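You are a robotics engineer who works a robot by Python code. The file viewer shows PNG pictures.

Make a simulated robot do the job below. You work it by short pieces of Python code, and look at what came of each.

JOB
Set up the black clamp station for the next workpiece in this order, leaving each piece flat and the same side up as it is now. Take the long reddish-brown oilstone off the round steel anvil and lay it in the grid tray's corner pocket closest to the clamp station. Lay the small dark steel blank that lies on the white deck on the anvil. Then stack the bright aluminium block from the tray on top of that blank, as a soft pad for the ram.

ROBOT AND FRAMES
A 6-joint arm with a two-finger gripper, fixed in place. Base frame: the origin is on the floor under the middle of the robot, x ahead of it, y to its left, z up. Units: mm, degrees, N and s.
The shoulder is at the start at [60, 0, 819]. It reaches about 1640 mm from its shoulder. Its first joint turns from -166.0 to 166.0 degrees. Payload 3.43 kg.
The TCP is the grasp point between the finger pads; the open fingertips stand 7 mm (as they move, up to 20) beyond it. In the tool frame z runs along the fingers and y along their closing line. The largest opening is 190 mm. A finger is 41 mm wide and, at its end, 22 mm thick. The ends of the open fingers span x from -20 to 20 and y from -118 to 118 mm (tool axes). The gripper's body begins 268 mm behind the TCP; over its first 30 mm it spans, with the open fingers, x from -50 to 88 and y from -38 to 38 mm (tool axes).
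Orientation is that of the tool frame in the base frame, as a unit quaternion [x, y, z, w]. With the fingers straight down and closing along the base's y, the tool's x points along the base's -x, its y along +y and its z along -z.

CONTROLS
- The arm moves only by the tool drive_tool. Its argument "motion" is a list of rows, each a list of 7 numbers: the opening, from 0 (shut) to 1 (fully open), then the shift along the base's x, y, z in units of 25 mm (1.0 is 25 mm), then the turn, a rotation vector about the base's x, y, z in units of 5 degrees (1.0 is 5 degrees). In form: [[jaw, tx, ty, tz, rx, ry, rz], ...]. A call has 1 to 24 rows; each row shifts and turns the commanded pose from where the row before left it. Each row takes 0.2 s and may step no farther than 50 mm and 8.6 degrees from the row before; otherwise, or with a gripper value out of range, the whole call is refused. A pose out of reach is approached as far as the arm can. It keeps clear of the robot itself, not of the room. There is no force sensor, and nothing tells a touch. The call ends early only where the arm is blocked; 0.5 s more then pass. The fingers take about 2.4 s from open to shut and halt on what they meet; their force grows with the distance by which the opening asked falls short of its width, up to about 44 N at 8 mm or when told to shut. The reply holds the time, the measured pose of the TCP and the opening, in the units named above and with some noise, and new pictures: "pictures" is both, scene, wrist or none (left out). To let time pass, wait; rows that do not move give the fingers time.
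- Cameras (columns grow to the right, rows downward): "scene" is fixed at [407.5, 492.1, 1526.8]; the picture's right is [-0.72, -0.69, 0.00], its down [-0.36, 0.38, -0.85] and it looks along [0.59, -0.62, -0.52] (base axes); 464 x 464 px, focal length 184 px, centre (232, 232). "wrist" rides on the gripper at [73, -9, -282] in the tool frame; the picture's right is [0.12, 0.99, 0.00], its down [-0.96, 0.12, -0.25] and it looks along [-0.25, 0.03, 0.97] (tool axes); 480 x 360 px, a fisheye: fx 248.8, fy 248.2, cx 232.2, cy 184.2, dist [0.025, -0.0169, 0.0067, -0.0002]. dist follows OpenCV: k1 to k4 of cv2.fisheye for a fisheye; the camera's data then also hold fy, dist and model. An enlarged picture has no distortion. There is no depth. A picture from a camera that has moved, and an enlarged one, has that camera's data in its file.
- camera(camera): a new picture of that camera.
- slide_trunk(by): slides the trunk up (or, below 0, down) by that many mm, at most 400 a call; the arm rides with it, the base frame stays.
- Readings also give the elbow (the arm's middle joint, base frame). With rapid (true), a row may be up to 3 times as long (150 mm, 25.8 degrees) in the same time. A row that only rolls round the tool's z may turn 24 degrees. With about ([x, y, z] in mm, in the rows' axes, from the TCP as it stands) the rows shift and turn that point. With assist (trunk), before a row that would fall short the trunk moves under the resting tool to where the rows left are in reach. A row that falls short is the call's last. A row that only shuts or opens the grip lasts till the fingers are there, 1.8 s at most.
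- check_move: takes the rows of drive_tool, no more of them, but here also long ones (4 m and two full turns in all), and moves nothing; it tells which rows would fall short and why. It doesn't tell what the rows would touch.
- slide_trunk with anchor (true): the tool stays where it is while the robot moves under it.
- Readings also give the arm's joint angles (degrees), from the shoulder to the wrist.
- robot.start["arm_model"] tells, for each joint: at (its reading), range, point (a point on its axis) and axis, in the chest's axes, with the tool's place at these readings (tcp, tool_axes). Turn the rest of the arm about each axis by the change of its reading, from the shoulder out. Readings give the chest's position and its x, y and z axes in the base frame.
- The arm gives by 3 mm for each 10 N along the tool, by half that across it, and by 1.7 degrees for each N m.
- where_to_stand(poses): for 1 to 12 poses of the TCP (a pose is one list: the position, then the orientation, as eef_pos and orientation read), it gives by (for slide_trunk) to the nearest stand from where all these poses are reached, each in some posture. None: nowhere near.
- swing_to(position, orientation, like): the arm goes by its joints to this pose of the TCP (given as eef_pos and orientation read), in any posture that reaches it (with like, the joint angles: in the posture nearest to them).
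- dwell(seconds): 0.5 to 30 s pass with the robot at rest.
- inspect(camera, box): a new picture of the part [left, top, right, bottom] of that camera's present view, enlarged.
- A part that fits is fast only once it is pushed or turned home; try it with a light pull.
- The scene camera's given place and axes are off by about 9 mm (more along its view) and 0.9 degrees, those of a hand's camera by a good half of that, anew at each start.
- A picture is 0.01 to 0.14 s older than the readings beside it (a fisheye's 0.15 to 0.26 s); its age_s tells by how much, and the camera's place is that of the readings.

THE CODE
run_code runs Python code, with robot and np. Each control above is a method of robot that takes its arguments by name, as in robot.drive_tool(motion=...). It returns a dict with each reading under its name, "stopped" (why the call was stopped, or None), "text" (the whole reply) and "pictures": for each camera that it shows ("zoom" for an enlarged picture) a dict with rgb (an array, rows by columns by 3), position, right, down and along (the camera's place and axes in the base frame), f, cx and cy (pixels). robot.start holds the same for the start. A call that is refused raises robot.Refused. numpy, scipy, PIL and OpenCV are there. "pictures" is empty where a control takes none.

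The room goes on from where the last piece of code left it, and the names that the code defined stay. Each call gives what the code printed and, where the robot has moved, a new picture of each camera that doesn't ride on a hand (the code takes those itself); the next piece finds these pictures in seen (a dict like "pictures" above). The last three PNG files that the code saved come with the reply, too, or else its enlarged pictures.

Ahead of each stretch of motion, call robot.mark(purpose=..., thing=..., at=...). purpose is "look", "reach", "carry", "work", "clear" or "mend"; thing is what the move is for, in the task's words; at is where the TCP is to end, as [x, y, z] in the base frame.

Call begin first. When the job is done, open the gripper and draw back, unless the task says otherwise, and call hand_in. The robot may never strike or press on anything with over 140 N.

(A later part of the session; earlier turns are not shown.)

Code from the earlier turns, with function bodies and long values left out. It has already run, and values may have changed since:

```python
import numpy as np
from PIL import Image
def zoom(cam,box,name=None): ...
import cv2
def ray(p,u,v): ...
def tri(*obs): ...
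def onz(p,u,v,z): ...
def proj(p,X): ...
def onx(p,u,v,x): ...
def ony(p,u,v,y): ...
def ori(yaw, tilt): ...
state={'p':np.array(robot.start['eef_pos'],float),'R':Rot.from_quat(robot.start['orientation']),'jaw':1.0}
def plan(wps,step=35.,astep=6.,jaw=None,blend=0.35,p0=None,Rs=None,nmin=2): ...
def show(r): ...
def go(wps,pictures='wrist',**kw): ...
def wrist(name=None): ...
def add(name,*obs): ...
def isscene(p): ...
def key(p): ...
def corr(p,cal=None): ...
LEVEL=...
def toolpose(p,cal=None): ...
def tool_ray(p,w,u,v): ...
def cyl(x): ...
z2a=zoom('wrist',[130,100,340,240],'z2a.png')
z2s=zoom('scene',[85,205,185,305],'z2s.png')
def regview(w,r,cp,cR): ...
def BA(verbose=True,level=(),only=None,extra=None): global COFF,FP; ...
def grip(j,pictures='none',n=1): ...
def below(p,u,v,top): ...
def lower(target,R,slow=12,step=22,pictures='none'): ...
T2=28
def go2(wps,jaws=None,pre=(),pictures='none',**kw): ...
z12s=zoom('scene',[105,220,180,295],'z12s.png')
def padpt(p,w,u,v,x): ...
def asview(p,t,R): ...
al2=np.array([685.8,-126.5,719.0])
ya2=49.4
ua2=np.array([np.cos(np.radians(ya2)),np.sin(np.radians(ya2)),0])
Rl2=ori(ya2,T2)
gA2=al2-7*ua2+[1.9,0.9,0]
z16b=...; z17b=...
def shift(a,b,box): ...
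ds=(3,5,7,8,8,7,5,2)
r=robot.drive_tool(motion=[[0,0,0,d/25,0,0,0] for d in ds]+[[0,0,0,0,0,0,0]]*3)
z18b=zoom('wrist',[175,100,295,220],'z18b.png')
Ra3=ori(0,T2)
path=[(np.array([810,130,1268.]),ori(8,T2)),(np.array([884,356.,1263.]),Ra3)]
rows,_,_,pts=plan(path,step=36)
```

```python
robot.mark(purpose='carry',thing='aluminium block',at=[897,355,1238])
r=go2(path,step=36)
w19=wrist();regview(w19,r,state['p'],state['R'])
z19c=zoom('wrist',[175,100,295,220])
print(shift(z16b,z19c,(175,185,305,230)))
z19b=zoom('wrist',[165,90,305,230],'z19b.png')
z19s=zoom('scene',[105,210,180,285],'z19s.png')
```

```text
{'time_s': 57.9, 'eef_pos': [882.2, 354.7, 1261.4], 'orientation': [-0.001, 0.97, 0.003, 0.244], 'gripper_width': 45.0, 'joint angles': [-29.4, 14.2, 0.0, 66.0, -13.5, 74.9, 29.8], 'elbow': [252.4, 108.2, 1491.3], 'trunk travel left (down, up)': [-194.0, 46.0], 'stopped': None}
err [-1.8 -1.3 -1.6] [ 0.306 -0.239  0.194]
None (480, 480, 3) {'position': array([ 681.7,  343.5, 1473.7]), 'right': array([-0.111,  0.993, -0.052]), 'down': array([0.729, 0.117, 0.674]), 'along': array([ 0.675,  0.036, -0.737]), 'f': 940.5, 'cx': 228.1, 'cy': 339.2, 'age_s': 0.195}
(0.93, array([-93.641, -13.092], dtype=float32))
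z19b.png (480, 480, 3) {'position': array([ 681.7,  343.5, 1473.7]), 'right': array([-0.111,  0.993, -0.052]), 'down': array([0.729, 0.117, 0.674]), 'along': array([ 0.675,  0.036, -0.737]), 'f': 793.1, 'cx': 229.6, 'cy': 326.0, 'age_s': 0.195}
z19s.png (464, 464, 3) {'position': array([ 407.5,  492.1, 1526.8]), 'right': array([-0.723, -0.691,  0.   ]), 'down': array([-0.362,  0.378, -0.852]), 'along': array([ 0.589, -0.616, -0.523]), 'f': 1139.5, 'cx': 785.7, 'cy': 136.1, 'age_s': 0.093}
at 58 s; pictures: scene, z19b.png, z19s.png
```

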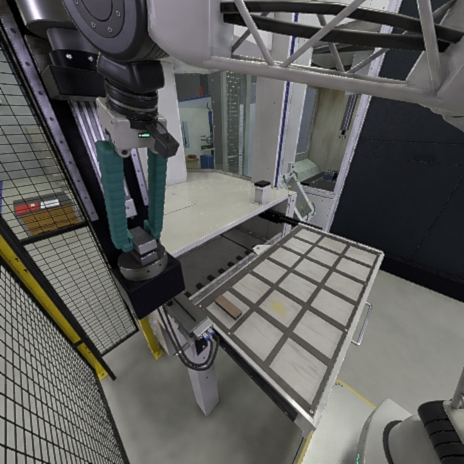

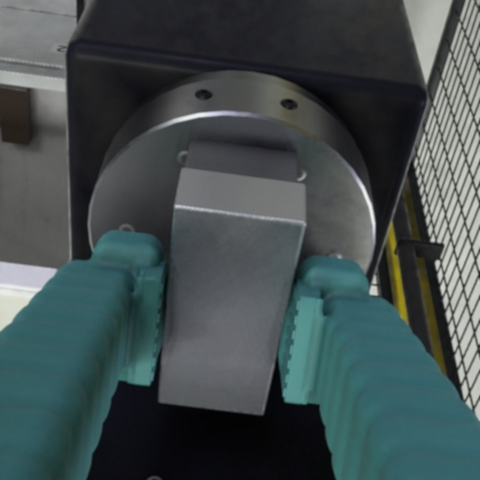

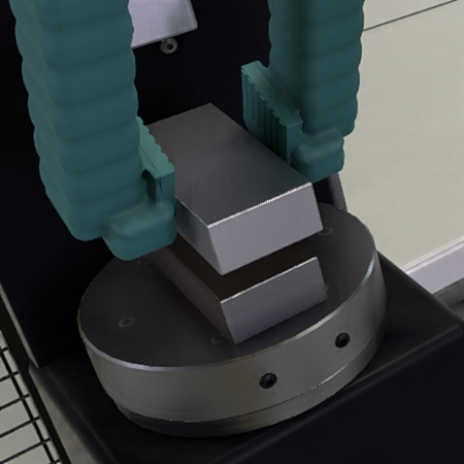

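```python
add('h-',(z19b,204,94));add('h+',(z19b,289,104));add('as-',(z19b,184,157));add('as+',(z19b,300,175))
add('ab_bn-',(z19b,190,140),(z19s,328,297));add('ab_bn+',(z19b,297,152),(z19s,235,344));add('ab_tn+',(z19s,221,301));add('ab_tn-',(z19s,317,256))
for k,(a,b) in {'ha_tn-':((174,204),(311,182)),'ha_tn+':((306,222),(208,227)),'ha_bn-':((182,168),(323,228)),'ha_bn+':((305,184),(222,274)),'ha_tf-':((159,403),(209,103))}.items(): add(k,(z19b,*a),(z19s,*b))
PT=BA(level=LEVEL+[('ab_bn-','ab_bn+','as+','as-')],only=('ab','as','ha'))
t19,R19=toolpose(w19);print(t19,t19-state['p'])
print('tf+',onz(corr(z19b),264,414,PT['ha_tf-'][2]))
```

```text
scene [1.035 2.045 7.677 0.422 0.113 0.401] wrist [ 1.992  1.062  0.099 -0.381  0.021 -0.494] sd [0.486 0.654 1.2   0.087 0.084 0.07 ] FP [ 18.347  87.743 -33.577] [0.204 0.329 1.712] coff [-0.413 -0.471 -1.211 -0.012 -0.049 -0.118] cost 153.4121866695832
[ 472.1  211.1 1643.4] [ 1.09  -0.278 -1.259 -0.242 -0.025  0.052] tool-cmd [-0.034 -0.157 -0.528] [ 0.028 -0.236  0.132]
[ 547.7 -331.4 1019.1] [-1.34   1.654  0.136 -0.059 -0.075  0.064] tool-cmd [-1.81  -0.238 -1.254] [ 0.15  -0.18  -0.052]
[ 644.8  346.7 1504.4] [ 0.08   0.643  0.238  0.357 -0.15   0.03 ] tool-cmd [-2.612 -0.704 -1.012] [-0.323  0.469  0.176]
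[ 681.7  343.5 1473.7] [ 0.656  1.974  0.69   0.045 -0.08   0.054] tool-cmd [-2.766 -0.992 -2.365] [ 0.2   -0.243  0.251]
[ 682.2  347.3 1464.2] [-0.18   0.015  0.382  0.086 -0.019  0.098] tool-cmd [-0.899 -0.082 -0.982] [-0.14   0.051  0.238]
[ 695.1  346.9 1428.3] [ 0.293  1.136  0.809 -0.139  0.125  0.071] tool-cmd [-0.062 -0.538 -0.495] [-0.114 -0.114  0.21 ]
[ 713.8  342.6 1466.9] [ 0.635  1.711  0.807 -0.077  0.118  0.026] tool-cmd [ 0.273 -0.457 -1.349] [-0.056 -0.099  0.114]
[ 716.1  345.4 1462.7] [-1.068  0.132 -0.076 -0.059  0.073  0.042] tool-cmd [ 0.782 -1.12  -2.028] [0.071 0.01  0.131]
[ 724.5  347.1 1437.1] [-0.771  1.411  1.104 -0.118 -0.029 -0.024] tool-cmd [-0.044 -0.103 -1.925] [-0.132 -0.063  0.067]
[ 852.  -109.3 1011.7] [ 0.193 -0.325 -0.15  -0.09  -0.013 -0.035] tool-cmd [-0.329 -1.634 -1.572] [-0.077  0.016  0.053]
[ 853.6 -113.1  950.8] [-1.766  0.661  0.668 -0.17  -0.084 -0.046] tool-cmd [-0.383  0.206 -1.111] [ 0.082 -0.048 -0.041]
[1016.3 -234.  1237. ] [ 0.116  0.759  0.961 -0.23  -0.08  -0.113] tool-cmd [ 1.104 -0.341 -0.817] [0.093 0.073 0.128]
[-2.1 -0.8][ 0.8 -0.1][ 2.8 -0.8][-0.3 -0. ][2.3 3.3][0.3 1. ][-0.9 -2.2][-0.6  1.7][ 1.4 -0.4][-0.4 -1.8][-3.9  3.9][0.5 0.7]
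as+ [ 862.8  379.9 1182.2] sd [0.8 0.3 1.7] [0.5, 1.5, 0.5, 0.2, 0.1, 0.3, 1.3, 0.7, 2.1]
as- [ 862.5  331.5 1182.3] sd [0.8 0.3 1.7] [0.8, 1.2, 1.3, 0.9, 0.2, 0.3, 2.0, 1.1, 1.9]
hatch [1655.1  -23.6  914.3] sd [8.9 3.  5.4] [1.5, 0.0, 1.2]
ab_tn- [ 852.7  333.  1207. ] sd [1.3 0.4 1.9] [0.2, 0.1, 0.1]
ab_tn+ [ 852.9  377.2 1207.3] sd [1.2 0.4 1.8] [1.0, 0.6, 0.6]
ab_bn- [ 853.5  332.8 1182.5] sd [0.9 0.4 1.7] [1.2, 0.4, 0.9, 0.3]
ab_bn+ [ 852.9  377.3 1182.6] sd [0.9 0.4 1.7] [0.8, 0.6, 0.5, 0.5]
ab_tf- [ 952.8  333.5 1206.6] sd [2.5 0.6 2.4] [0.8, 0.9]
ha_tn- [ 836.9  332.8 1254.3] sd [1.2 0.5 1.9] [0.4, 0.5]
ha_tn+ [ 837.   377.1 1254.2] sd [1.2 0.4 1.8] [0.8, 1.0]
ha_bn- [ 837.9  332.8 1229.9] sd [1.2 0.5 1.9] [0.3, 0.4]
ha_bn+ [ 837.6  377.3 1230.1] sd [1.1 0.4 1.9] [0.3, 0.4]
ha_tf- [ 937.7  333.2 1254.4] sd [2.1 0.6 2. ] [0.2, 0.2]
[ 881.234  355.008 1260.635] [-2.766 -0.992 -2.365]
tf+ [ 936.5    377.58  1254.382]
at 58 s; pictures: none, as the robot has not moved
```

```python
pl=state['p']+[15.0,-0.2,-23.8]
robot.mark(purpose='carry',thing='aluminium block',at=list(pl))
r=lower(pl,Ra3,slow=10,step=9)
w20=wrist();regview(w20,r,state['p'],state['R'])
z20b=zoom('wrist',[165,90,305,230],'z20b.png')
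z20s=zoom('scene',[105,210,180,285],'z20s.png')
z20c=zoom('scene',[130,238,166,274],'z20c.png')
```

```text
{'time_s': 59.3, 'eef_pos': [897.3, 354.9, 1237.4], 'orientation': [-0.003, 0.971, 0.0, 0.24], 'gripper_width': 45.0, 'joint angles': [-28.8, 15.4, 0.0, 66.8, -13.5, 73.4, 29.5], 'elbow': [265.4, 112.2, 1490.2], 'trunk travel left (down, up)': [-194.0, 46.0], 'stopped': None}
err [-1.7 -0.9 -1.8] [-0.083  0.233  0.333]
z20b.png (480, 480, 3) {'position': array([ 699.9,  344.2, 1452.3]), 'right': array([-0.111,  0.992, -0.057]), 'down': array([0.734, 0.12 , 0.668]), 'along': array([ 0.67 ,  0.032, -0.742]), 'f': 793.1, 'cx': 229.6, 'cy': 326.0, 'age_s': 0.204}
z20s.png (464, 464, 3) {'position': array([ 407.5,  492.1, 1526.8]), 'right': array([-0.723, -0.691,  0.   ]), 'down': array([-0.362,  0.378, -0.852]), 'along': array([ 0.589, -0.616, -0.523]), 'f': 1139.5, 'cx': 785.7, 'cy': 136.1, 'age_s': 0.07}
z20c.png (464, 464, 3) {'position': array([ 407.5,  492.1, 1526.8]), 'right': array([-0.723, -0.691,  0.   ]), 'down': array([-0.362,  0.378, -0.852]), 'along': array([ 0.589, -0.616, -0.523]), 'f': 2374.0, 'cx': 1314.7, 'cy': -77.3, 'age_s': 0.07}
at 59 s; pictures: scene, z20b.png, z20s.png, z20c.png
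```

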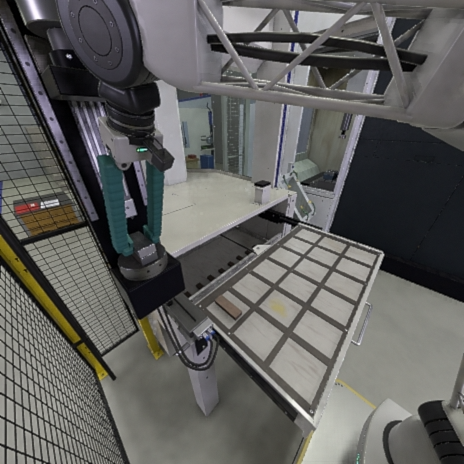

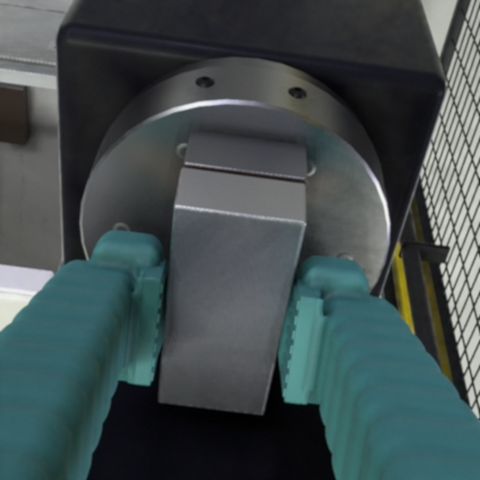

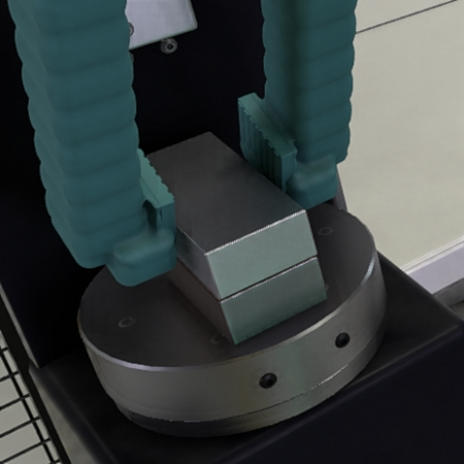

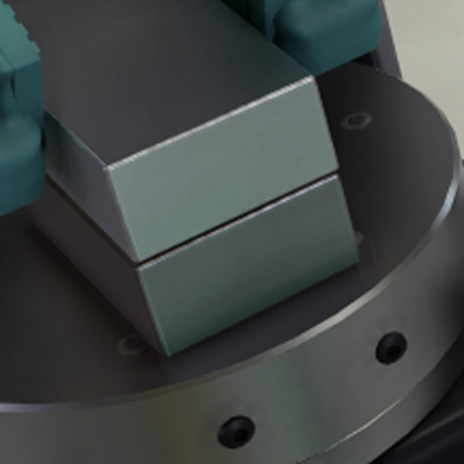

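```python
z3_=Ra3.apply([0,0,1])
end=np.array([745,335,1325.])
robot.mark(purpose='clear',thing='aluminium block',at=list(end))
r=go2([(state['p']-55*z3_,Ra3),(end,Ra3)],jaws=[(0,0.42),(3,0.7)],pre=[[0.42,0,0,0,0,0,0]],step=28)
w21=wrist('w21.png');regview(w21,r,state['p'],state['R'])
z21s=zoom('scene',[105,220,180,295],'z21s.png')
z21t=zoom('scene',[195,275,265,345],'z21t.png')
```

```text
{'time_s': 62.7, 'eef_pos': [744.4, 334.2, 1323.7], 'orientation': [-0.003, 0.971, -0.001, 0.24], 'gripper_width': 132.6, 'joint angles': [-34.2, 4.9, 0.0, 71.0, -15.4, 80.8, 33.1], 'elbow': [149.2, 57.6, 1520.6], 'trunk travel left (down, up)': [-194.0, 46.0], 'stopped': None}
err [-0.6 -0.8 -1.3] [-0.194  0.233  0.306]
z21s.png (464, 464, 3) {'position': array([ 407.5,  492.1, 1526.8]), 'right': array([-0.723, -0.691,  0.   ]), 'down': array([-0.362,  0.378, -0.852]), 'along': array([ 0.589, -0.616, -0.523]), 'f': 1139.5, 'cx': 785.7, 'cy': 74.2, 'age_s': 0.07}
z21t.png (464, 464, 3) {'position': array([ 407.5,  492.1, 1526.8]), 'right': array([-0.723, -0.691,  0.   ]), 'down': array([-0.362,  0.378, -0.852]), 'along': array([ 0.589, -0.616, -0.523]), 'f': 1220.9, 'cx': 245.3, 'cy': -285.0, 'age_s': 0.07}
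at 63 s; pictures: scene, w21.png, z21s.png, z21t.png
```

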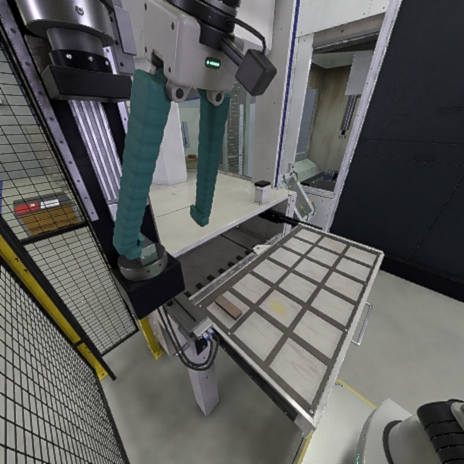

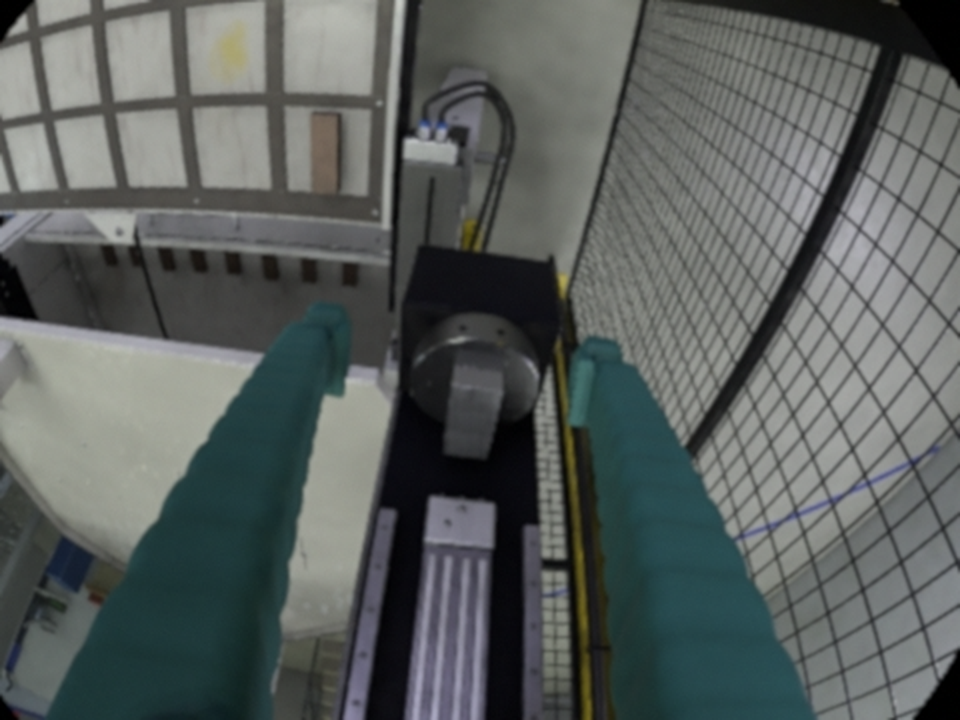

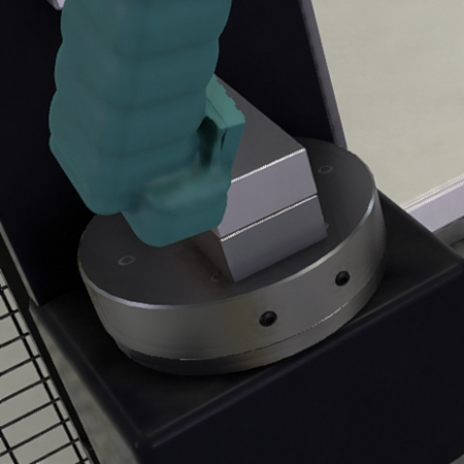

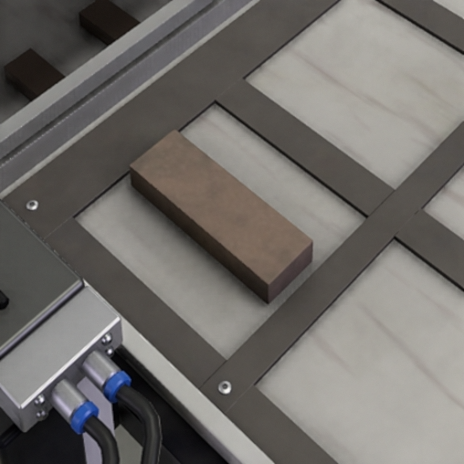

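```python
z22=zoom('wrist',[195,150,285,240],'z22.png')
z23=zoom('wrist',[130,40,205,115],'z23.png')
print('stone top',[np.round(onz(corr(z21t),u,v,719.5),1) for u,v in ((130,167),(174,129),(313,241),(268,285))])
print('block near top',np.round(onz(corr(z21s),304,148,1231),1),'blank near top',np.round(onz(corr(z21s),317,194,1207),1))
```

```text
z22.png (480, 480, 3) {'position': array([ 546.6,  323.8, 1538.4]), 'right': array([-0.11 ,  0.992, -0.057]), 'down': array([0.734, 0.12 , 0.668]), 'along': array([ 0.67 ,  0.032, -0.742]), 'f': 1287.9, 'cx': 197.6, 'cy': 181.1, 'age_s': 0.205}
z23.png (480, 480, 3) {'position': array([ 546.6,  323.8, 1538.4]), 'right': array([-0.11 ,  0.992, -0.057]), 'down': array([0.734, 0.12 , 0.668]), 'along': array([ 0.67 ,  0.032, -0.742]), 'f': 1175.7, 'cx': 594.7, 'cy': 816.8, 'age_s': 0.205}
stone top [array([918.7,  88.4, 719.5]), array([920.2,  39. , 719.5]), array([770.7,  39.6, 719.5]), array([771. ,  88.7, 719.5])]
block near top [ 855.2  332.4 1231. ] blank near top [ 852.8  333.  1207. ]
at 63 s; pictures: z22.png, z23.png
```

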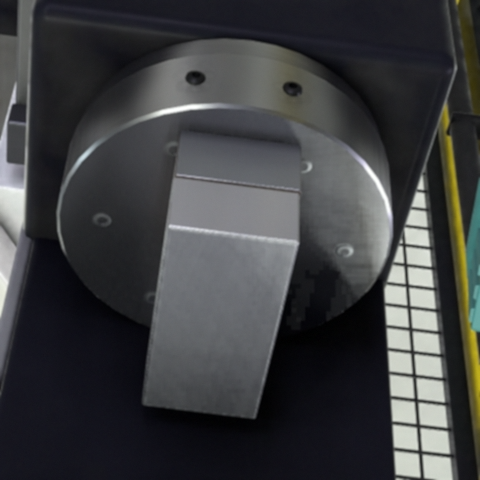

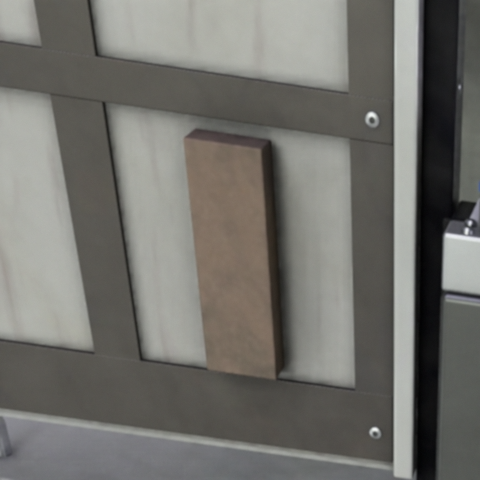

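Request:
hand_in()

```text
Handed in.
```

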